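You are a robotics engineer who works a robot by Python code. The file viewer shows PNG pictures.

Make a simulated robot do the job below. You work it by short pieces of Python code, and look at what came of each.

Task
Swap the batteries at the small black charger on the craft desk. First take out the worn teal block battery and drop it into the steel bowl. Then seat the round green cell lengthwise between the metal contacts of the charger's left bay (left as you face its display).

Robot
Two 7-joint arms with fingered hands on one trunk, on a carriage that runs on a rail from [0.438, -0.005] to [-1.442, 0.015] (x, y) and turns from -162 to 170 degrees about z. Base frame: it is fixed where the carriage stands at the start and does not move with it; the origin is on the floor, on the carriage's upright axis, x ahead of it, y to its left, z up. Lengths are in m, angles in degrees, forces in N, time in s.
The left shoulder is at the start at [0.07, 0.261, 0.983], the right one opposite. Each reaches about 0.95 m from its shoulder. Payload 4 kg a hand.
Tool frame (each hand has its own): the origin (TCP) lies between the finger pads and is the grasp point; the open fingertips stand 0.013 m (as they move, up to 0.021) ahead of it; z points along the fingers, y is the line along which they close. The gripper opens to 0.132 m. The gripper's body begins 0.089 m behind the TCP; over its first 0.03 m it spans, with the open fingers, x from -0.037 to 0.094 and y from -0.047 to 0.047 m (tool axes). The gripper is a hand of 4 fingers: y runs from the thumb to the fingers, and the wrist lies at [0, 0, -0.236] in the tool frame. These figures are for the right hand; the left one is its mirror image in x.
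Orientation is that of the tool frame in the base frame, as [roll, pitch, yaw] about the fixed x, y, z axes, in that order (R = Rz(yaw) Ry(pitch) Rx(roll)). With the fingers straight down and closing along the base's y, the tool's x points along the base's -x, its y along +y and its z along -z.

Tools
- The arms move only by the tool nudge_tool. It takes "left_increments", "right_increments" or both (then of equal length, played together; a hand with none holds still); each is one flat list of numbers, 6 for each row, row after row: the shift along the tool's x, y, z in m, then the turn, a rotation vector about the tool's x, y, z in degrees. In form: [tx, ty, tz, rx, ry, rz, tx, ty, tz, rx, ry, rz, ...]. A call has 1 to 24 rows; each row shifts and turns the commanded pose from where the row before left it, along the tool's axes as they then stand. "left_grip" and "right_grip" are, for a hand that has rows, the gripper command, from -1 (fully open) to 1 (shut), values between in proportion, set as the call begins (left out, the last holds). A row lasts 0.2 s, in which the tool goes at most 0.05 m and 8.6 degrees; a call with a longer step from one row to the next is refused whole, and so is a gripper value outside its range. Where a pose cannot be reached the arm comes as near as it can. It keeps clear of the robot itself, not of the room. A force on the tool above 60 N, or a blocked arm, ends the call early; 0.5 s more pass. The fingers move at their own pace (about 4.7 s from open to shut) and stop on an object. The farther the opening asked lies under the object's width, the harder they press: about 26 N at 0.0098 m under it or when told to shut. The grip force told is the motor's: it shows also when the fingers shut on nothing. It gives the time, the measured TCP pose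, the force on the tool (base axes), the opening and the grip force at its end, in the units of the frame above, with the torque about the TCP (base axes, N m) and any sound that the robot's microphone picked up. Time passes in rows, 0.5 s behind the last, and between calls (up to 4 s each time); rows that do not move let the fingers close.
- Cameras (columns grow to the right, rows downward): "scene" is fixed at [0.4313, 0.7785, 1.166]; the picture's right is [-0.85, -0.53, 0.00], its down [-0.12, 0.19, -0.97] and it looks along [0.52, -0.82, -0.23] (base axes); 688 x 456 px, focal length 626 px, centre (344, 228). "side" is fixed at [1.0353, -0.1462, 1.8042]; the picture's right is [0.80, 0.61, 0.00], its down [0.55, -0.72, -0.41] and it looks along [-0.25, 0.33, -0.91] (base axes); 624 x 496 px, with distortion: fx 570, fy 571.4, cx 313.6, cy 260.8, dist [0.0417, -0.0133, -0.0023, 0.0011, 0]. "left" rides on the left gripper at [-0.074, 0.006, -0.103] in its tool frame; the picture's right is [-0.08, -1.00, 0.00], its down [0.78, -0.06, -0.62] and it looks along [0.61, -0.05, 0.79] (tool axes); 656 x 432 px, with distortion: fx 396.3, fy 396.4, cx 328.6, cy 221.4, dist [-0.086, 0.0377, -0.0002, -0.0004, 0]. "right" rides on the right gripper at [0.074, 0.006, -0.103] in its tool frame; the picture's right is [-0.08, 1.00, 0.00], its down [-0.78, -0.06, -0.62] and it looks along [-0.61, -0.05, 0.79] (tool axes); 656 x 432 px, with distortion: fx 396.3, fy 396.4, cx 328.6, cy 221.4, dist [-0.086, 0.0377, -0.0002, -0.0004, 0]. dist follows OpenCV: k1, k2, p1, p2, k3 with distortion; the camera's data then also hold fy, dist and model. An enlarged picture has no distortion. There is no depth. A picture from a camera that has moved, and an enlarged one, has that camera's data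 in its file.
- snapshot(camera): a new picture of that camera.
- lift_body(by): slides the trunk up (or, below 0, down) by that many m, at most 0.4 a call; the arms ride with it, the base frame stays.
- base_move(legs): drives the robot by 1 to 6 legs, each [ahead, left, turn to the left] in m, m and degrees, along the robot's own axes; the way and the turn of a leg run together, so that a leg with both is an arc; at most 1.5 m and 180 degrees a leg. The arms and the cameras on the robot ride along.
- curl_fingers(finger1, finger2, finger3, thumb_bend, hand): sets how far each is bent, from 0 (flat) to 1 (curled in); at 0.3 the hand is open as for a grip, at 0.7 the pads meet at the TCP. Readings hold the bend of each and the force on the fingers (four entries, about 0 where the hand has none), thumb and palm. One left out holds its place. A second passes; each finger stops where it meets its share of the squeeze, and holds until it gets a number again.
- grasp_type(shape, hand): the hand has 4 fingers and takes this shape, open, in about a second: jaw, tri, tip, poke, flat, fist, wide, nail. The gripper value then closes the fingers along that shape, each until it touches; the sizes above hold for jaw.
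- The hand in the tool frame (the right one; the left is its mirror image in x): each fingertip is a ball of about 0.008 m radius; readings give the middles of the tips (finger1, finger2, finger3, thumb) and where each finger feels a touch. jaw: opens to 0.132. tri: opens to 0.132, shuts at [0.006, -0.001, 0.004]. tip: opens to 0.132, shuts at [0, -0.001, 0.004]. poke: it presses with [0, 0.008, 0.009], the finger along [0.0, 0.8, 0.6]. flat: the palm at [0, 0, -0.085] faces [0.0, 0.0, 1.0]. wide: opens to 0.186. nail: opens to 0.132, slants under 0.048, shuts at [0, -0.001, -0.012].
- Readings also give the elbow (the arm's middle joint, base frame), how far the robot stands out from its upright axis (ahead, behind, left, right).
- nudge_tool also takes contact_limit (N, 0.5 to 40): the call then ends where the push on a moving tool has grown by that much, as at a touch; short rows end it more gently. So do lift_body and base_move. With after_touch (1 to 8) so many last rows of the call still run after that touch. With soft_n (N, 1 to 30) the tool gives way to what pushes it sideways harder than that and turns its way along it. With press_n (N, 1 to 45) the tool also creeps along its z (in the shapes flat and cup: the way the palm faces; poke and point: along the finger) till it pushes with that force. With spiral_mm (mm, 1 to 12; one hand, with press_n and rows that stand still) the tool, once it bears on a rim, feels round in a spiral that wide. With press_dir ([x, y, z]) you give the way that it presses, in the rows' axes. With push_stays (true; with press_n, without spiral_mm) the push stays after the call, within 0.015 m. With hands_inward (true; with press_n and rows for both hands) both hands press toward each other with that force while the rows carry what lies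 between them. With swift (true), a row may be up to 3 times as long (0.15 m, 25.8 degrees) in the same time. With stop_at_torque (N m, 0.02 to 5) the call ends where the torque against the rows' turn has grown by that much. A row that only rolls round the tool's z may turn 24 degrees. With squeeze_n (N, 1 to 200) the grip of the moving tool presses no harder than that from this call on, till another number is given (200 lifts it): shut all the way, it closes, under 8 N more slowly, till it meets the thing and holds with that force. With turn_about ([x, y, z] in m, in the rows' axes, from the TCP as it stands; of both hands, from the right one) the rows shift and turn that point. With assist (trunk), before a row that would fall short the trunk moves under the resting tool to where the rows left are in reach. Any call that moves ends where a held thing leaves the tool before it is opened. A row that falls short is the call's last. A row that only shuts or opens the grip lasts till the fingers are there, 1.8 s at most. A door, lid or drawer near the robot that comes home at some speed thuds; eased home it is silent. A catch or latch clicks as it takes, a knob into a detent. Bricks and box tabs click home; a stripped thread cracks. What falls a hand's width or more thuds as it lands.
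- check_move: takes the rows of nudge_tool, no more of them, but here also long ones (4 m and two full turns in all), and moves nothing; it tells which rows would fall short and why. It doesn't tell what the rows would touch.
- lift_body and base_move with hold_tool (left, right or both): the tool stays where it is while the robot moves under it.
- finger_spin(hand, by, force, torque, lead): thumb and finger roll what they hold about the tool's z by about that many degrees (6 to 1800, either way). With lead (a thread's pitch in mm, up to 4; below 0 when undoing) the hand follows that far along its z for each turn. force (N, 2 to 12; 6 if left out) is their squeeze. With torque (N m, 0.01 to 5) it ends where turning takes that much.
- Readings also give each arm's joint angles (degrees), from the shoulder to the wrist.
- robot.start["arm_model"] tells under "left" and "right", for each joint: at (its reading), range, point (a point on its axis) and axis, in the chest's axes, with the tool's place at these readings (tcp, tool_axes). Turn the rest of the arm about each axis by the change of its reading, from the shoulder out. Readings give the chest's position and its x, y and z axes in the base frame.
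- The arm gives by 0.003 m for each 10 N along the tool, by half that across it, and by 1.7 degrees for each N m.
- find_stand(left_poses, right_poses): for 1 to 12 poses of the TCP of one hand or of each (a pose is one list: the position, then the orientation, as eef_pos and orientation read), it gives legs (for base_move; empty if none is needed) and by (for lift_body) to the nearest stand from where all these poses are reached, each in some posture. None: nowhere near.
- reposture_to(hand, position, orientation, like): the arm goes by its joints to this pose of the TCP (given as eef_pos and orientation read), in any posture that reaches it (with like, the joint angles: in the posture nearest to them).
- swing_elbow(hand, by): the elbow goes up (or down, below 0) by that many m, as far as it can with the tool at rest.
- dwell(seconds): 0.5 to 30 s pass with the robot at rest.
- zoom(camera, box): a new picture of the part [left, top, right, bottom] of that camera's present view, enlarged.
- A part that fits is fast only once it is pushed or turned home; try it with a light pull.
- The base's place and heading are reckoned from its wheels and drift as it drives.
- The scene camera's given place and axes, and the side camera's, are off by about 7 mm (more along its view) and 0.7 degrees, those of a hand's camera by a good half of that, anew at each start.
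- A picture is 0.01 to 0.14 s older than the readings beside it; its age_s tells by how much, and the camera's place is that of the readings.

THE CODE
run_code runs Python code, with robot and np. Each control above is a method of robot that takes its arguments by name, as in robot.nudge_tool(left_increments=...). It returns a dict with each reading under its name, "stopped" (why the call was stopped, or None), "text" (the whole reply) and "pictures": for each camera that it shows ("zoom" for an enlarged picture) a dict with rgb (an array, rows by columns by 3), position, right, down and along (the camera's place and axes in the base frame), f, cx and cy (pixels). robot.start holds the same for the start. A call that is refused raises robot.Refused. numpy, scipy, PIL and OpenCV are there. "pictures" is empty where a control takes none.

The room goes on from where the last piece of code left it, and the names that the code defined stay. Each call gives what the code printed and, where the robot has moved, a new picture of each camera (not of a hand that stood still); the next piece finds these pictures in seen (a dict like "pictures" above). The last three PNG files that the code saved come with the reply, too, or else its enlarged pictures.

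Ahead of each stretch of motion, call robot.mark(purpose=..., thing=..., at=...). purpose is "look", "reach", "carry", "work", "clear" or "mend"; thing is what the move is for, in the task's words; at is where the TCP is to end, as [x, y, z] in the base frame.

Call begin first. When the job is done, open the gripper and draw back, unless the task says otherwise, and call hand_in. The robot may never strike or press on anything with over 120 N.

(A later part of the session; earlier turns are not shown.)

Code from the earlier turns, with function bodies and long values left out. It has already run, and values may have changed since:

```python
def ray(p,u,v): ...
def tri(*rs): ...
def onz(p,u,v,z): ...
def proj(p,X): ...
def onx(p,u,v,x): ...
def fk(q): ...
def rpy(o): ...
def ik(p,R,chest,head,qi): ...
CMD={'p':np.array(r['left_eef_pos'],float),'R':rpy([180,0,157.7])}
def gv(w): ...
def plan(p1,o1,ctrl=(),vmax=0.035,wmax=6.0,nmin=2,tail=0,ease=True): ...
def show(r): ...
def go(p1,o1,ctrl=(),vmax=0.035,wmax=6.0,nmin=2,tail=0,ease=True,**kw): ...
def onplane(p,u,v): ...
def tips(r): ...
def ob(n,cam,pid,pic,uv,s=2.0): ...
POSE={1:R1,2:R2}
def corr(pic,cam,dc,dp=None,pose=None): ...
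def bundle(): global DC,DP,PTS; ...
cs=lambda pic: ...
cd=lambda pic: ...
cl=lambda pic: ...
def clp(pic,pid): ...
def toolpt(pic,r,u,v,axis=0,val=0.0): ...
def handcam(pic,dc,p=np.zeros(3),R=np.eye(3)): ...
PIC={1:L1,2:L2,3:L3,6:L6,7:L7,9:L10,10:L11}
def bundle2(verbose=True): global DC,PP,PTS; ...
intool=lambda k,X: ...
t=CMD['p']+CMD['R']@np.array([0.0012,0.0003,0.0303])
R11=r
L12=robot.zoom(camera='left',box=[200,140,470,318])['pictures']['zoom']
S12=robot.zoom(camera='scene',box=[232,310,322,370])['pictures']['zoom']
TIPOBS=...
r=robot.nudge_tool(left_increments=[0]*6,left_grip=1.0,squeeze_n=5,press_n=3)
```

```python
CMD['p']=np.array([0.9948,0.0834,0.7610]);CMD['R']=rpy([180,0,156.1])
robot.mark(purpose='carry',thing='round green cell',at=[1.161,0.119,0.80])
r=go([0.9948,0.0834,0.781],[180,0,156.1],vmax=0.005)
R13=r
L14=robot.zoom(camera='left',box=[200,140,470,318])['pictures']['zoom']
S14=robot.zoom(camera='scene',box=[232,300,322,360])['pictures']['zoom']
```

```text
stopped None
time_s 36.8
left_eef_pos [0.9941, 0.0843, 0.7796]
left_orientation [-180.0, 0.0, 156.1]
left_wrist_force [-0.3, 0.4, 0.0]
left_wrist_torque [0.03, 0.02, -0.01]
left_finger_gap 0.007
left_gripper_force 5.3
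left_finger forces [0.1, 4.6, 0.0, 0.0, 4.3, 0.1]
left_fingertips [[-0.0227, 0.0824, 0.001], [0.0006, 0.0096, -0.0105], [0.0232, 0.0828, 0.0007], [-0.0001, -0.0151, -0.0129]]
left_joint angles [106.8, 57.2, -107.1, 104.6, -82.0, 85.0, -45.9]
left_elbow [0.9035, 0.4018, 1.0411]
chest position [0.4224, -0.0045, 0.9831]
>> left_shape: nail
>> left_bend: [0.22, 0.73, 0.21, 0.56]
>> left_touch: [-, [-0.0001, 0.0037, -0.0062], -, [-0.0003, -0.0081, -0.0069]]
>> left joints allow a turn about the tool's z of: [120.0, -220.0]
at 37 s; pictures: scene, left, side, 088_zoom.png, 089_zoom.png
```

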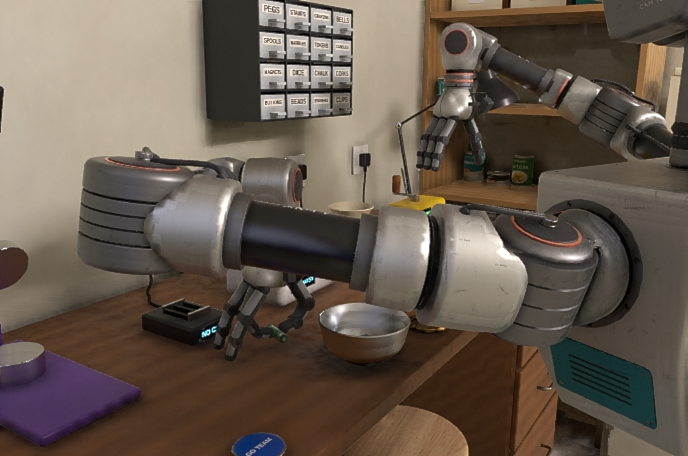

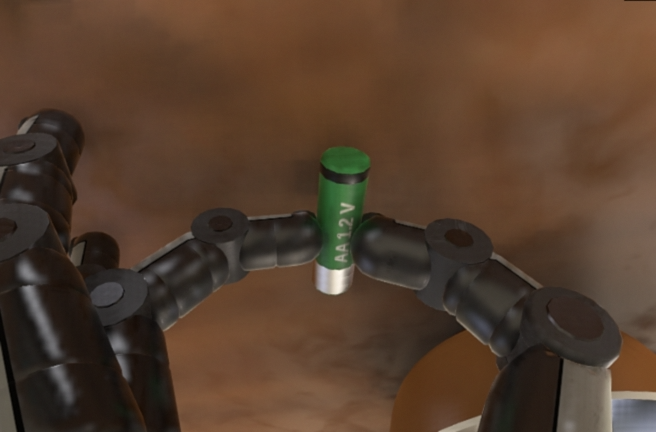

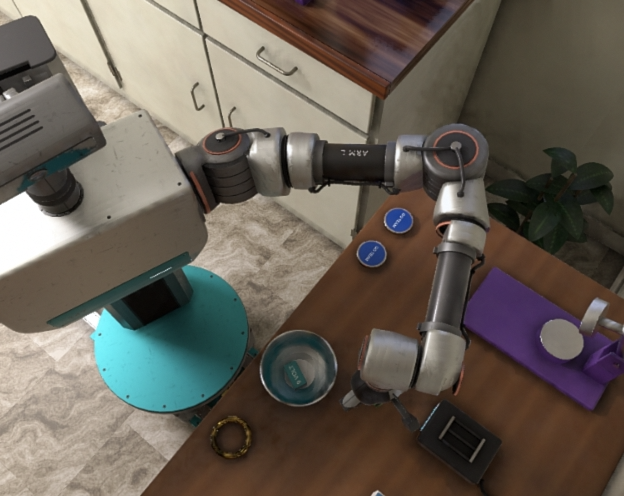

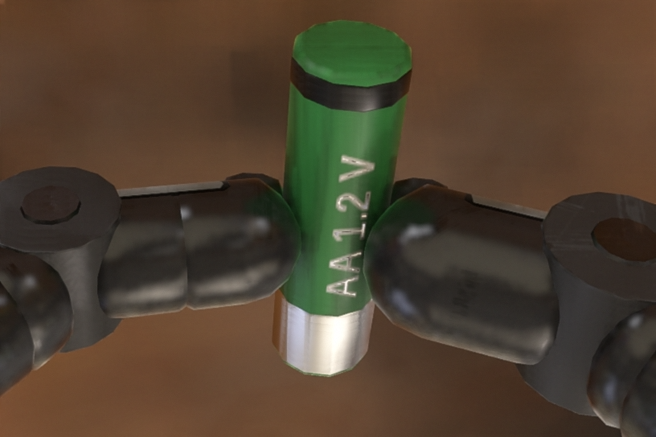

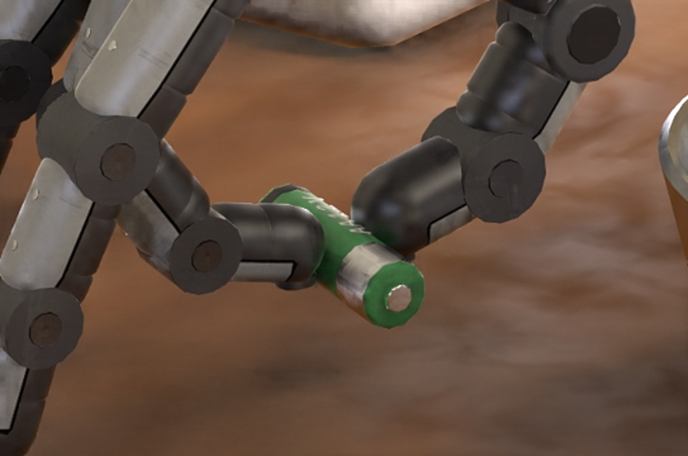

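```python
robot.mark(purpose='carry',thing='round green cell',at=[1.162,0.1195,0.812])
r=go([1.162,0.1195,0.812],[180,0,179.3],ctrl=[[0.9948,0.0834,0.83],[1.08,0.10,0.845],[1.162,0.1195,0.845]],vmax=0.022,wmax=4)
R14=r
L15=robot.zoom(camera='left',box=[220,100,520,298])['pictures']['zoom']
S15=robot.zoom(camera='scene',box=[145,272,235,332])['pictures']['zoom']
D15=robot.zoom(camera='side',box=[420,398,510,470])['pictures']['zoom']
```

```text
stopped None
time_s 40.3
left_eef_pos [1.1625, 0.1218, 0.8105]
left_orientation [179.7, 0.1, 179.5]
left_wrist_force [-0.7, -0.3, 0.6]
left_wrist_torque [0.02, 0.02, 0.0]
left_finger_gap 0.007
left_gripper_force 5.4
left_finger forces [0.0, 4.6, 0.0, 0.0, 4.3, 0.0]
left_fingertips [[-0.0227, 0.0824, 0.001], [0.0006, 0.0096, -0.0105], [0.0232, 0.0828, 0.0007], [-0.0001, -0.0151, -0.0129]]
left_joint angles [105.3, 49.1, -106.8, 67.2, -79.2, 89.3, -51.5]
left_elbow [0.9257, 0.3554, 1.0481]
chest position [0.4223, -0.0045, 0.9837]
>> left_shape: nail
>> left_bend: [0.22, 0.73, 0.21, 0.56]
>> left_touch: [-, [-0.0002, 0.0037, -0.0066], -, [-0.0006, -0.0082, -0.0072]]
>> left joints allow a turn about the tool's z of: [120.0, -220.0]
at 40 s; pictures: scene, left, side, 092_zoom.png, 093_zoom.png, 094_zoom.png
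```

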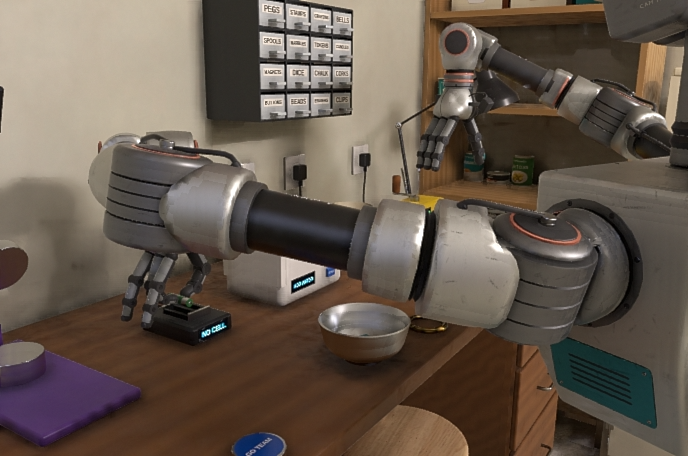

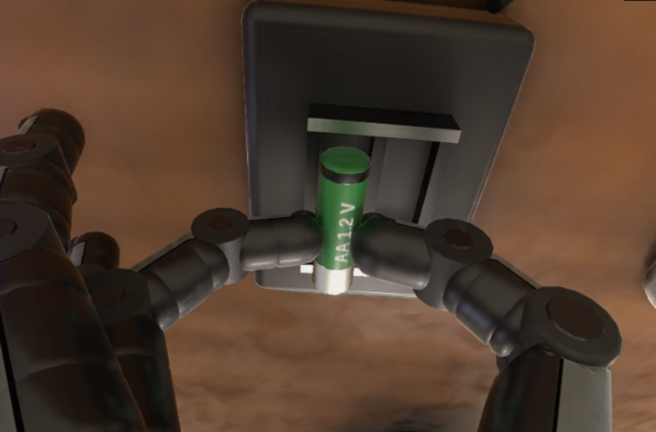

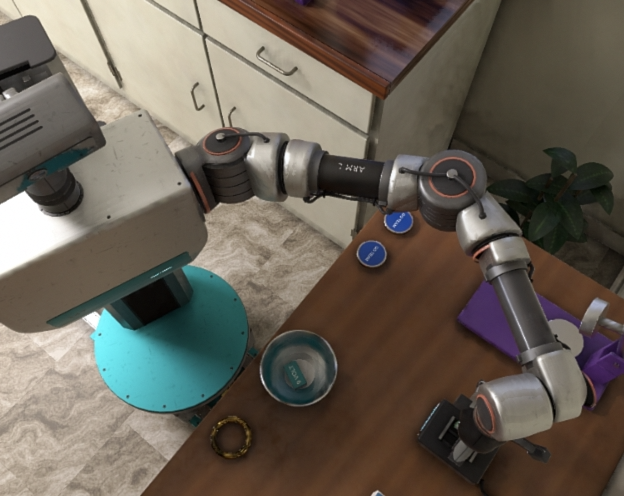

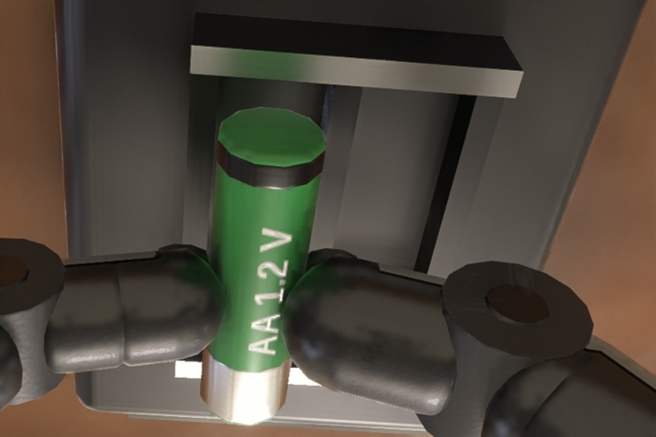

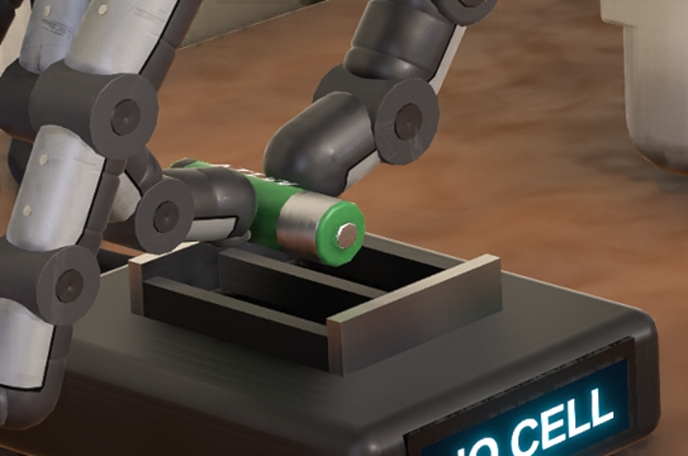

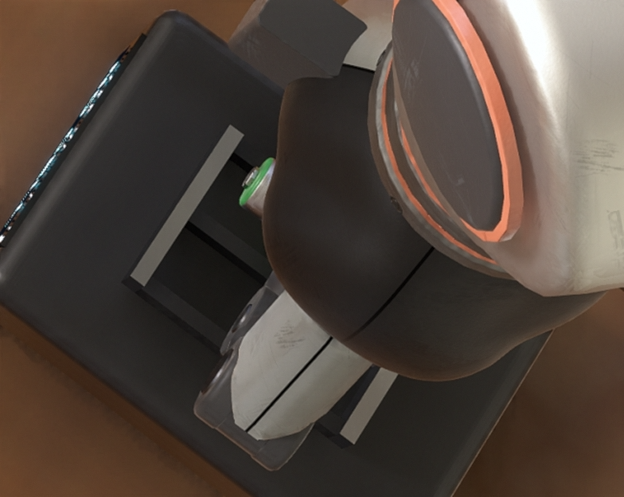

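```python
POSE[14]=R14;PIC[14]=L15
for n,uv in dict(rLo=(191,45),rLi=(191,73),rRo=(523,71),rRi=(515,98),fLi=(175,361),fLo=(175,377)).items(): ob(n,'left',14,L15,uv,1.5)
ob('hnub','scene',None,S15,(347,236));ob('hnub','side',None,D15,(249,179),3)
TIPOBS+=[(14,1,'left',L15,(167,303),4),(14,3,'left',L15,(350,328),4)]
bundle2(False)
cam=handcam(L15,DC['left'],*PP[14])
zn=PTS['hnub'][2];print('hand',PP[14][0],'nub',PTS['hnub'],intool(14,PTS['hnub']))
for z in (zn-0.001,zn,zn+0.001):
    e=[onz(cam,*uv,z) for uv in [(216,165),(323,175),(202,370),(290,376)]]
    print(z,'neg',onz(cam,273,137,z),'dia',np.linalg.norm(e[0]-e[1]),np.linalg.norm(e[2]-e[3]),(e[0]+e[1])/2,(e[2]+e[3])/2,'pos top',onz(cam,241,425,z+0.0072))
for n in ['fLi','fRi','rLi','rRi']: print(n,PTS[n])
print('rails',[onz(cam,*uv,0.7995) for uv in [(192,90),(218,90),(335,95),(361,97)]])
```

```text
rms 0.7516369886260678 max 3.5525964089419517 27
hand [1.1625 0.1207 0.8105] nub [1.1379 0.1186 0.8156] [ 0.0245 -0.0023 -0.0051]
0.8145628682081717 neg [1.1861 0.1184 0.8146] dia 0.014458075827523178 0.014291597048843328 [1.1811 0.1184 0.8146] [1.1429 0.1186 0.8146] pos top [1.1385 0.1191 0.8218]
0.8155628682081717 neg [1.1867 0.1185 0.8156] dia 0.014310309898889562 0.014145532583919181 [1.1817 0.1185 0.8156] [1.1439 0.1187 0.8156] pos top [1.1396 0.1192 0.8228]
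0.8165628682081717 neg [1.1872 0.1186 0.8166] dia 0.01416254397025598 0.013999468118995065 [1.1823 0.1186 0.8166] [1.1449 0.1188 0.8166] pos top [1.1407 0.1193 0.8238]
fLi [1.1327 0.1304 0.8023]
fRi [1.1319 0.0843 0.8021]
rLi [1.1887 0.1299 0.8023]
rRi [1.1881 0.0838 0.8024]
rails [array([1.1847, 0.1296, 0.7995]), array([1.1849, 0.1259, 0.7995]), array([1.1853, 0.1088, 0.7995]), array([1.1853, 0.105 , 0.7995])]
at 40 s; pictures: none, as the robot has not moved
```

```python
CMD['p']=PP[14][0].copy();CMD['R']=rpy([180,0,179.5])
t=CMD['p']+np.array([-0.002,-0.001,-0.011])
robot.mark(purpose='carry',thing='round green cell',at=[float(x) for x in t])
r=go(t,[180,0,179.3],ctrl=[t+np.array([0,0,0.009]),t+np.array([0,0,0.007])],vmax=0.003,contact_limit=2.5)
R15=r
L16=robot.zoom(camera='left',box=[220,110,520,308])['pictures']['zoom']
S16=robot.zoom(camera='scene',box=[145,272,235,332])['pictures']['zoom']
D16=robot.zoom(camera='side',box=[420,398,510,470])['pictures']['zoom']
```

```text
stopped None
time_s 41.8
left_eef_pos [1.1595, 0.1187, 0.7985]
left_orientation [179.7, 0.1, 179.4]
left_wrist_force [0.0, 0.1, -0.1]
left_wrist_torque [0.02, -0.01, 0.0]
left_finger_gap 0.007
left_gripper_force 5.1
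left_finger forces [0.0, 4.6, 0.1, 0.0, 4.3, 0.0]
left_fingertips [[-0.0227, 0.0824, 0.001], [0.0006, 0.0096, -0.0105], [0.0232, 0.0828, 0.0007], [-0.0001, -0.0151, -0.0129]]
left_joint angles [104.4, 49.3, -106.9, 68.1, -79.5, 88.2, -50.9]
left_elbow [0.9265, 0.353, 1.0392]
chest position [0.4224, -0.0045, 0.9837]
>> left_shape: nail
>> left_bend: [0.22, 0.73, 0.21, 0.56]
>> left_touch: [-, [-0.0006, 0.0037, -0.0056], -, [0.0006, -0.0084, -0.0072]]
>> left joints allow a turn about the tool's z of: [120.0, -220.0]
at 42 s; pictures: scene, left, side, 097_zoom.png, 098_zoom.png, 099_zoom.png
```

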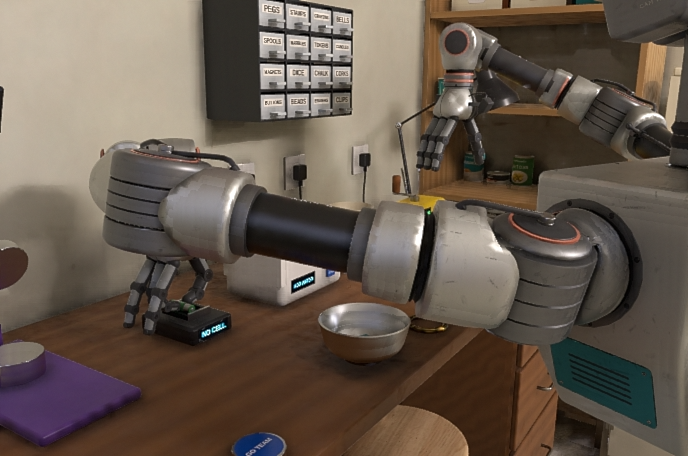

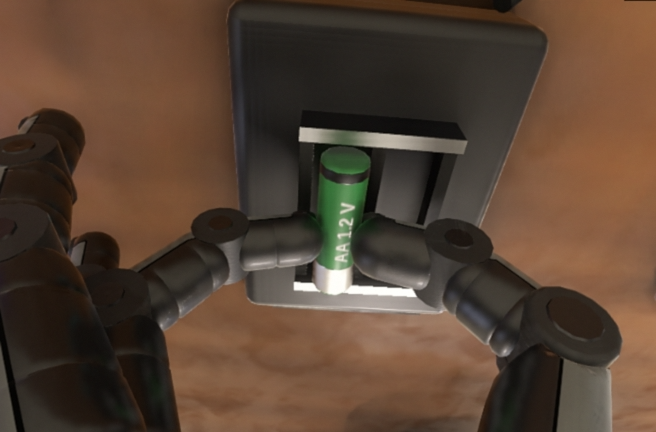

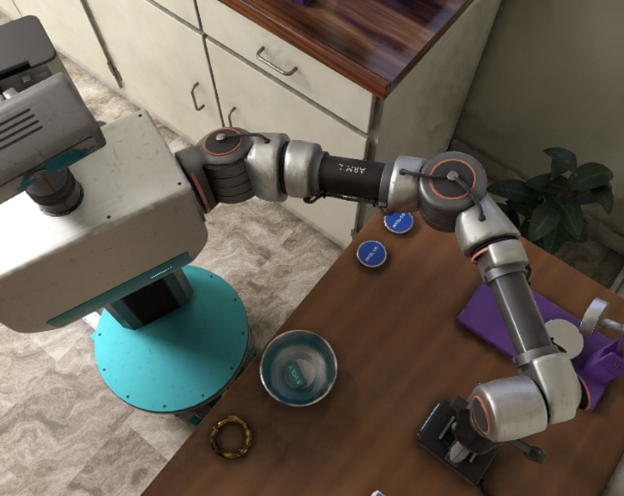

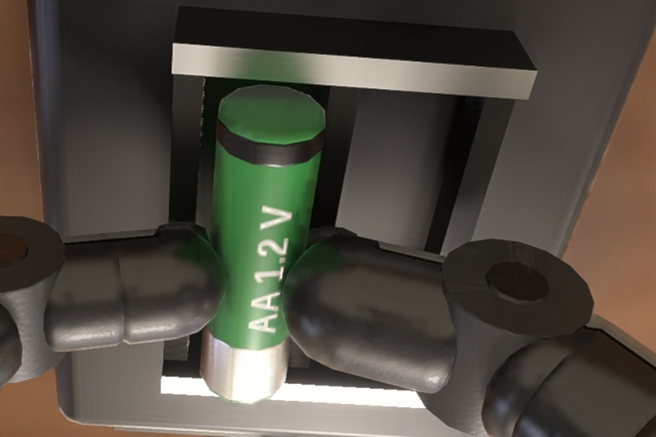

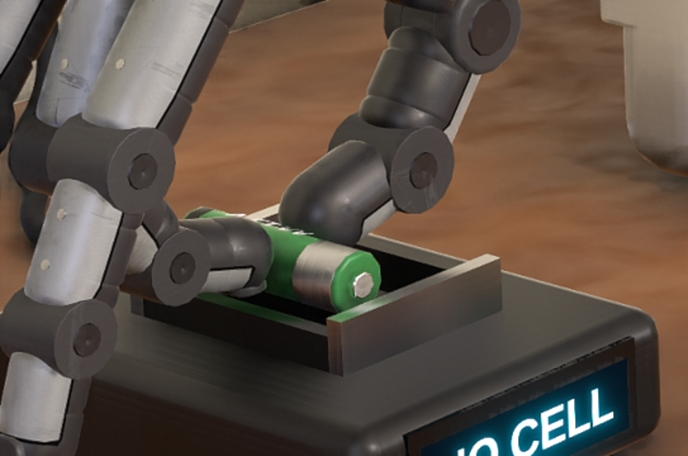

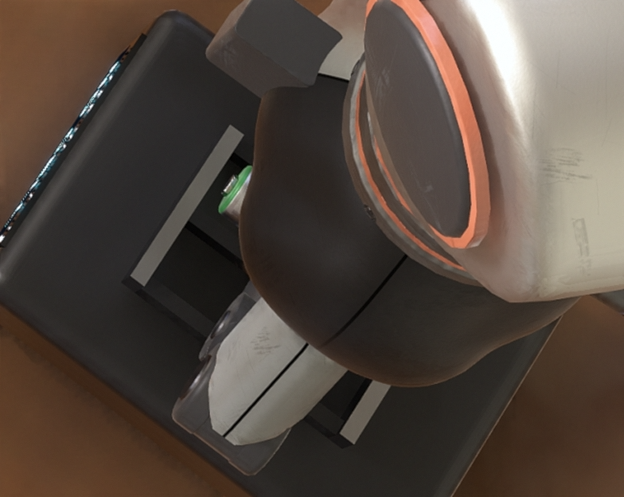

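```python
print('nub',tri(ray(cs(S16),364,286),ray(cd(D16),229,186)))
robot.mark(purpose='clear',thing='round green cell',at=[1.160,0.119,0.799])
r=robot.nudge_tool(left_increments=[0]*6,left_grip=gv(0.023));show(r)
R16=r
L17=robot.zoom(camera='left',box=[220,100,520,298])['pictures']['zoom']
S17=robot.zoom(camera='scene',box=[135,275,245,348])['pictures']['zoom']
```

```text
nub (array([1.1357, 0.1169, 0.8044]), [0.0001865745922201449, 0.0001865745922197859])
stopped None
time_s 43.1
left_eef_pos [1.1595, 0.1187, 0.7989]
left_orientation [179.7, 0.2, 179.4]
left_wrist_force [0.4, -0.5, 0.1]
left_wrist_torque [0.01, -0.03, 0.04]
left_finger_gap 0.0224
left_gripper_force 0.1
left_finger forces [0.0, 0.1, 0.0, 0.1, 0.1, 0.0]
left_fingertips [[-0.023, 0.1023, -0.0113], [0.0001, 0.0188, -0.0115], [0.0229, 0.1022, -0.0119], [-0.0003, -0.0209, -0.0131]]
left_joint angles [104.4, 49.3, -106.9, 68.1, -79.5, 88.2, -50.9]
left_elbow [0.9265, 0.353, 1.0392]
chest position [0.4224, -0.0045, 0.9837]
>> left_mean force: [-0.14, -0.22, -0.03]
>> left_shape: nail
>> left_bend: [0.02, 0.68, 0.01, 0.51]
>> left joints allow a turn about the tool's z of: [120.0, -220.0]
at 43 s; pictures: scene, left, side, 102_zoom.png, 103_zoom.png
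```

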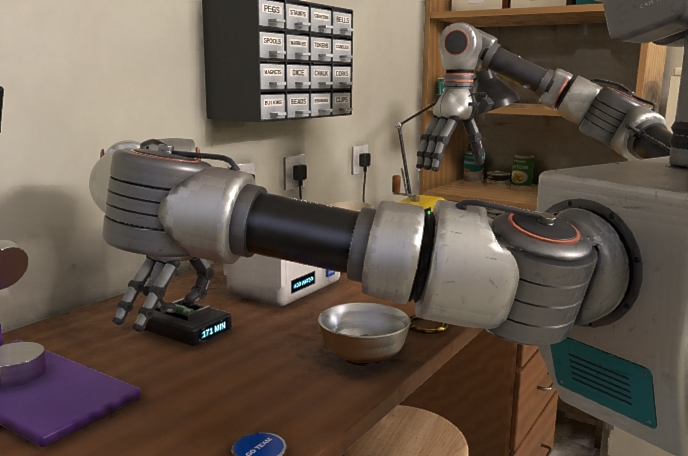

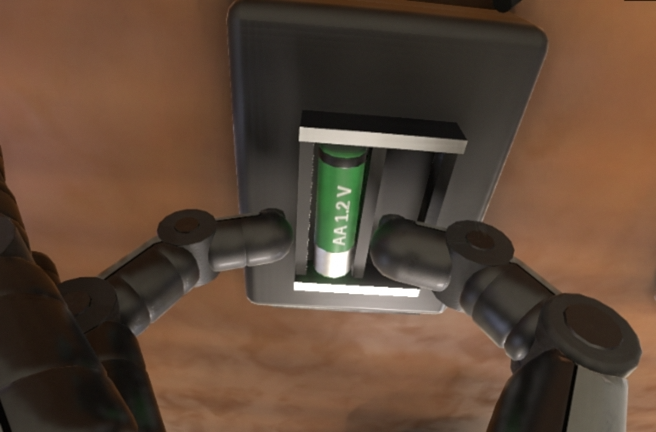

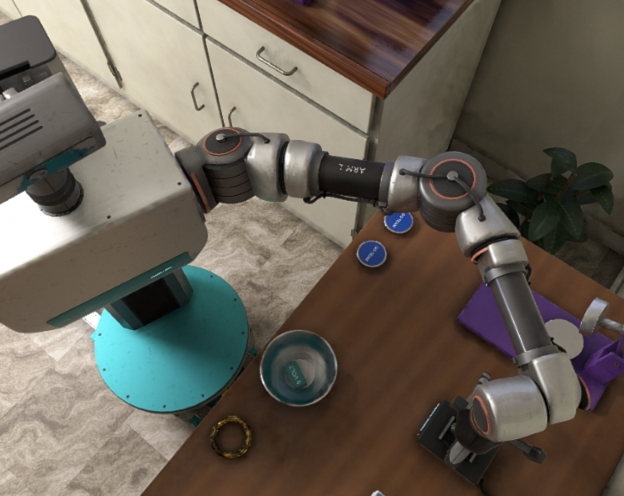

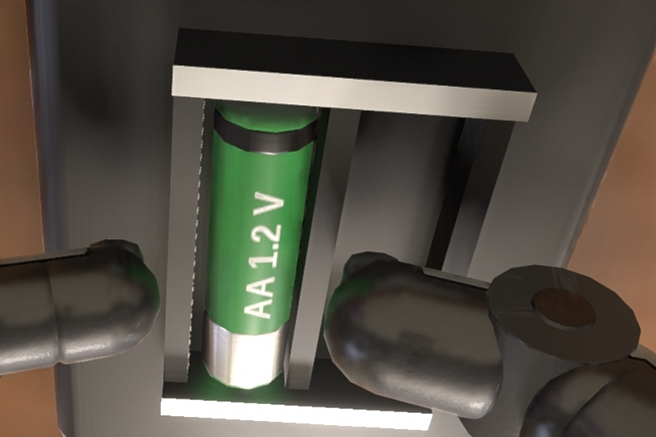

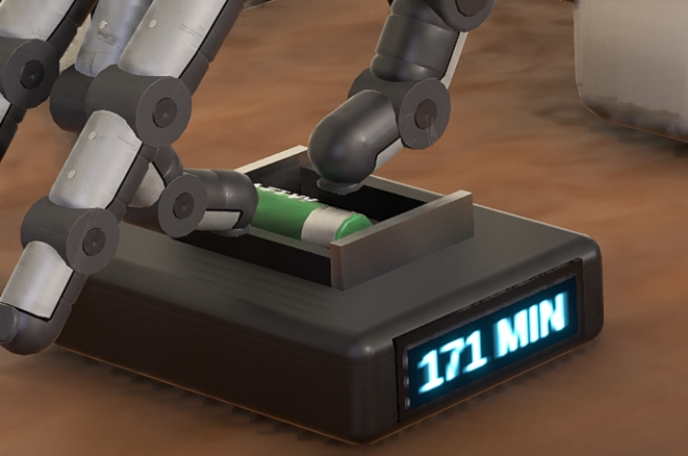

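```python
robot.mark(purpose='clear',thing='round green cell',at=[1.06,0.115,0.96])
p0=CMD['p'].copy()
r=go(p0+np.array([0,0,0.045]),[180,0,179.3],vmax=0.02)
r=go([1.06,0.115,0.96],[180,0,179.3],ctrl=[p0+np.array([0,0,0.12])],vmax=0.02,nmin=16,left_grip=-1.0)
Z1=robot.zoom(camera='scene',box=[125,275,255,361])['pictures']['zoom']
Z2=robot.zoom(camera='side',box=[400,385,530,489])['pictures']['zoom']
Z3=robot.zoom(camera='side',box=[190,315,370,470])['pictures']['zoom']
```

```text
stopped None
time_s 44.2
left_eef_pos [1.1602, 0.1213, 0.8438]
left_orientation [-180.0, 0.0, 179.2]
left_wrist_force [0.0, -0.2, 1.4]
left_wrist_torque [0.01, 0.02, -0.02]
left_finger_gap 0.023
left_gripper_force 0.0
left_finger forces [0.1, 0.1, 0.0, 0.0, 0.1, 0.0]
left_fingertips [[-0.0234, 0.1013, -0.0119], [0.0001, 0.0188, -0.0115], [0.023, 0.1002, -0.0108], [-0.0005, -0.023, -0.0134]]
left_joint angles [107.7, 48.7, -105.4, 66.4, -78.6, 93.0, -52.0]
left_elbow [0.9227, 0.3542, 1.0574]
chest position [0.4223, -0.0045, 0.9837]
>> left_shape: nail
>> left_bend: [0.01, 0.68, 0.02, 0.52]
>> left joints allow a turn about the tool's z of: [120.0, -220.0]
stopped None
time_s 47.7
left_eef_pos [1.0603, 0.1146, 0.9602]
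left_orientation [-180.0, 0.1, 179.2]
left_wrist_force [0.6, -0.3, 0.0]
left_wrist_torque [0.0, 0.03, 0.03]
left_finger_gap 0.1317
left_gripper_force 0.0
left_finger forces [0.0, 0.1, 0.1, 0.1, 0.0, 0.1]
left_fingertips [[-0.0234, 0.1013, -0.0119], [0.0007, 0.0748, 0.0053], [0.023, 0.1002, -0.0108], [0.0002, -0.0764, 0.0028]]
left_joint angles [120.5, 53.2, -101.9, 83.0, -73.6, 104.8, -38.4]
left_elbow [0.8926, 0.3865, 1.1035]
chest position [0.4223, -0.0045, 0.9836]
>> left_shape: nail
>> left_bend: [0.01, 0.3, 0.02, 0.3]
>> left joints allow a turn about the tool's z of: [130.0, -210.0]
at 48 s; pictures: scene, left, side, 107_zoom.png, 108_zoom.png, 109_zoom.png
```

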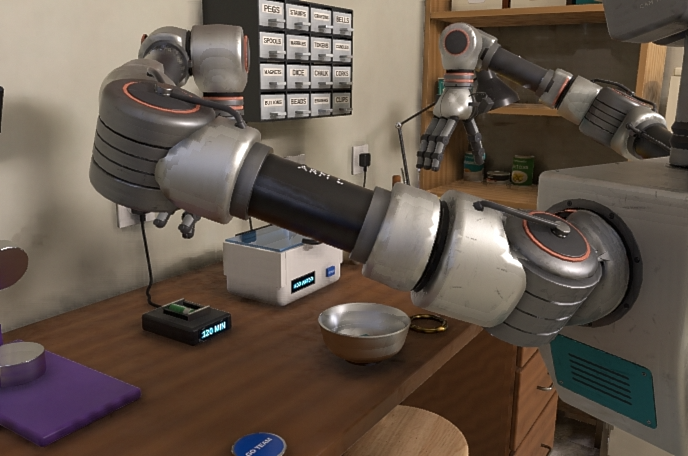

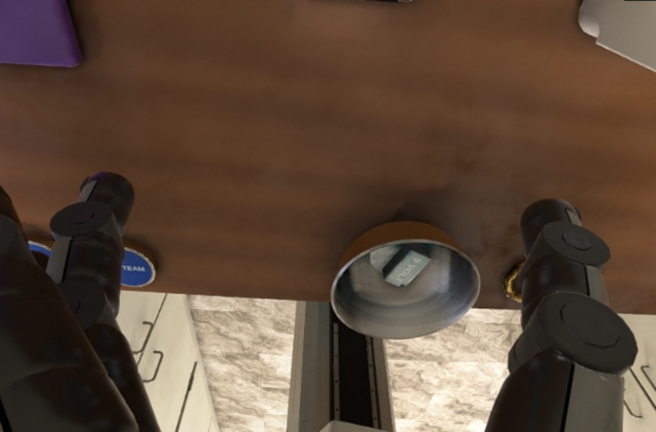

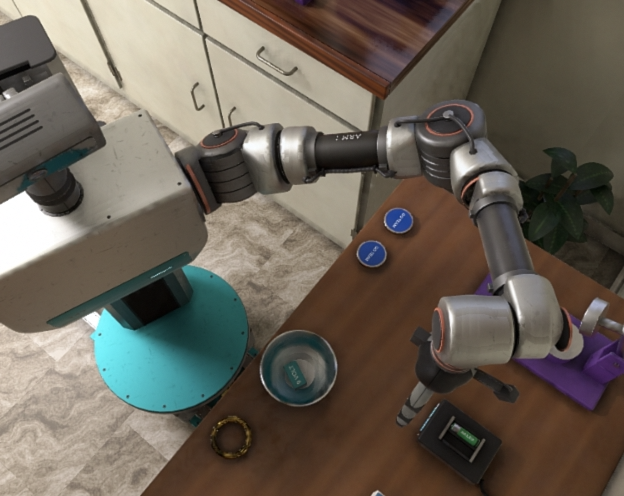

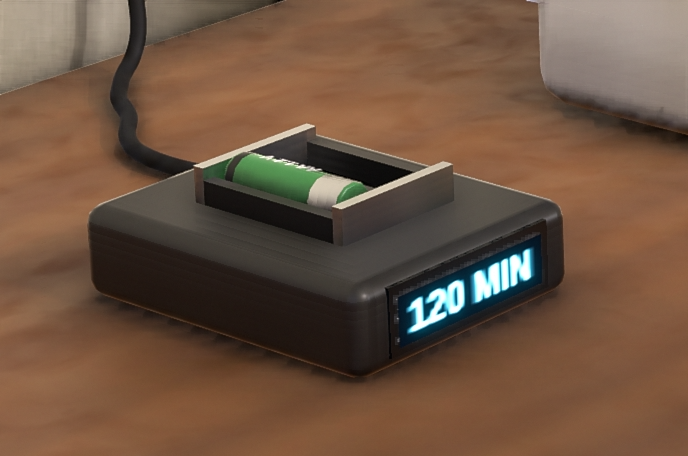

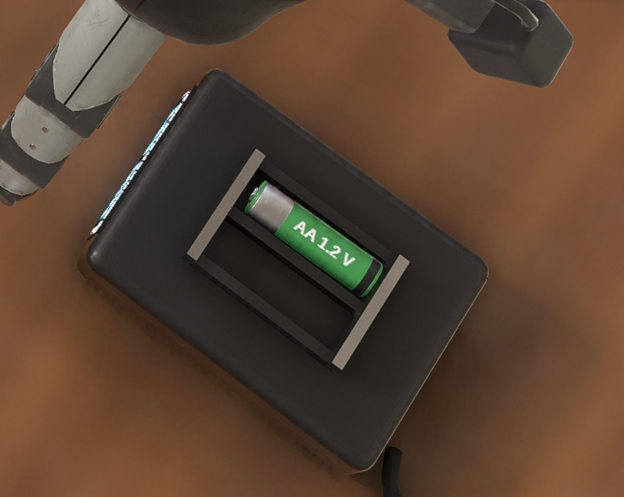

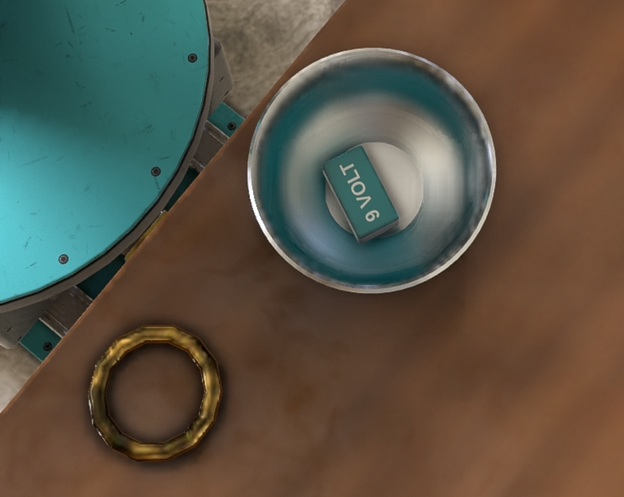

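Request:
hand_in()

```text
Handed in.
```

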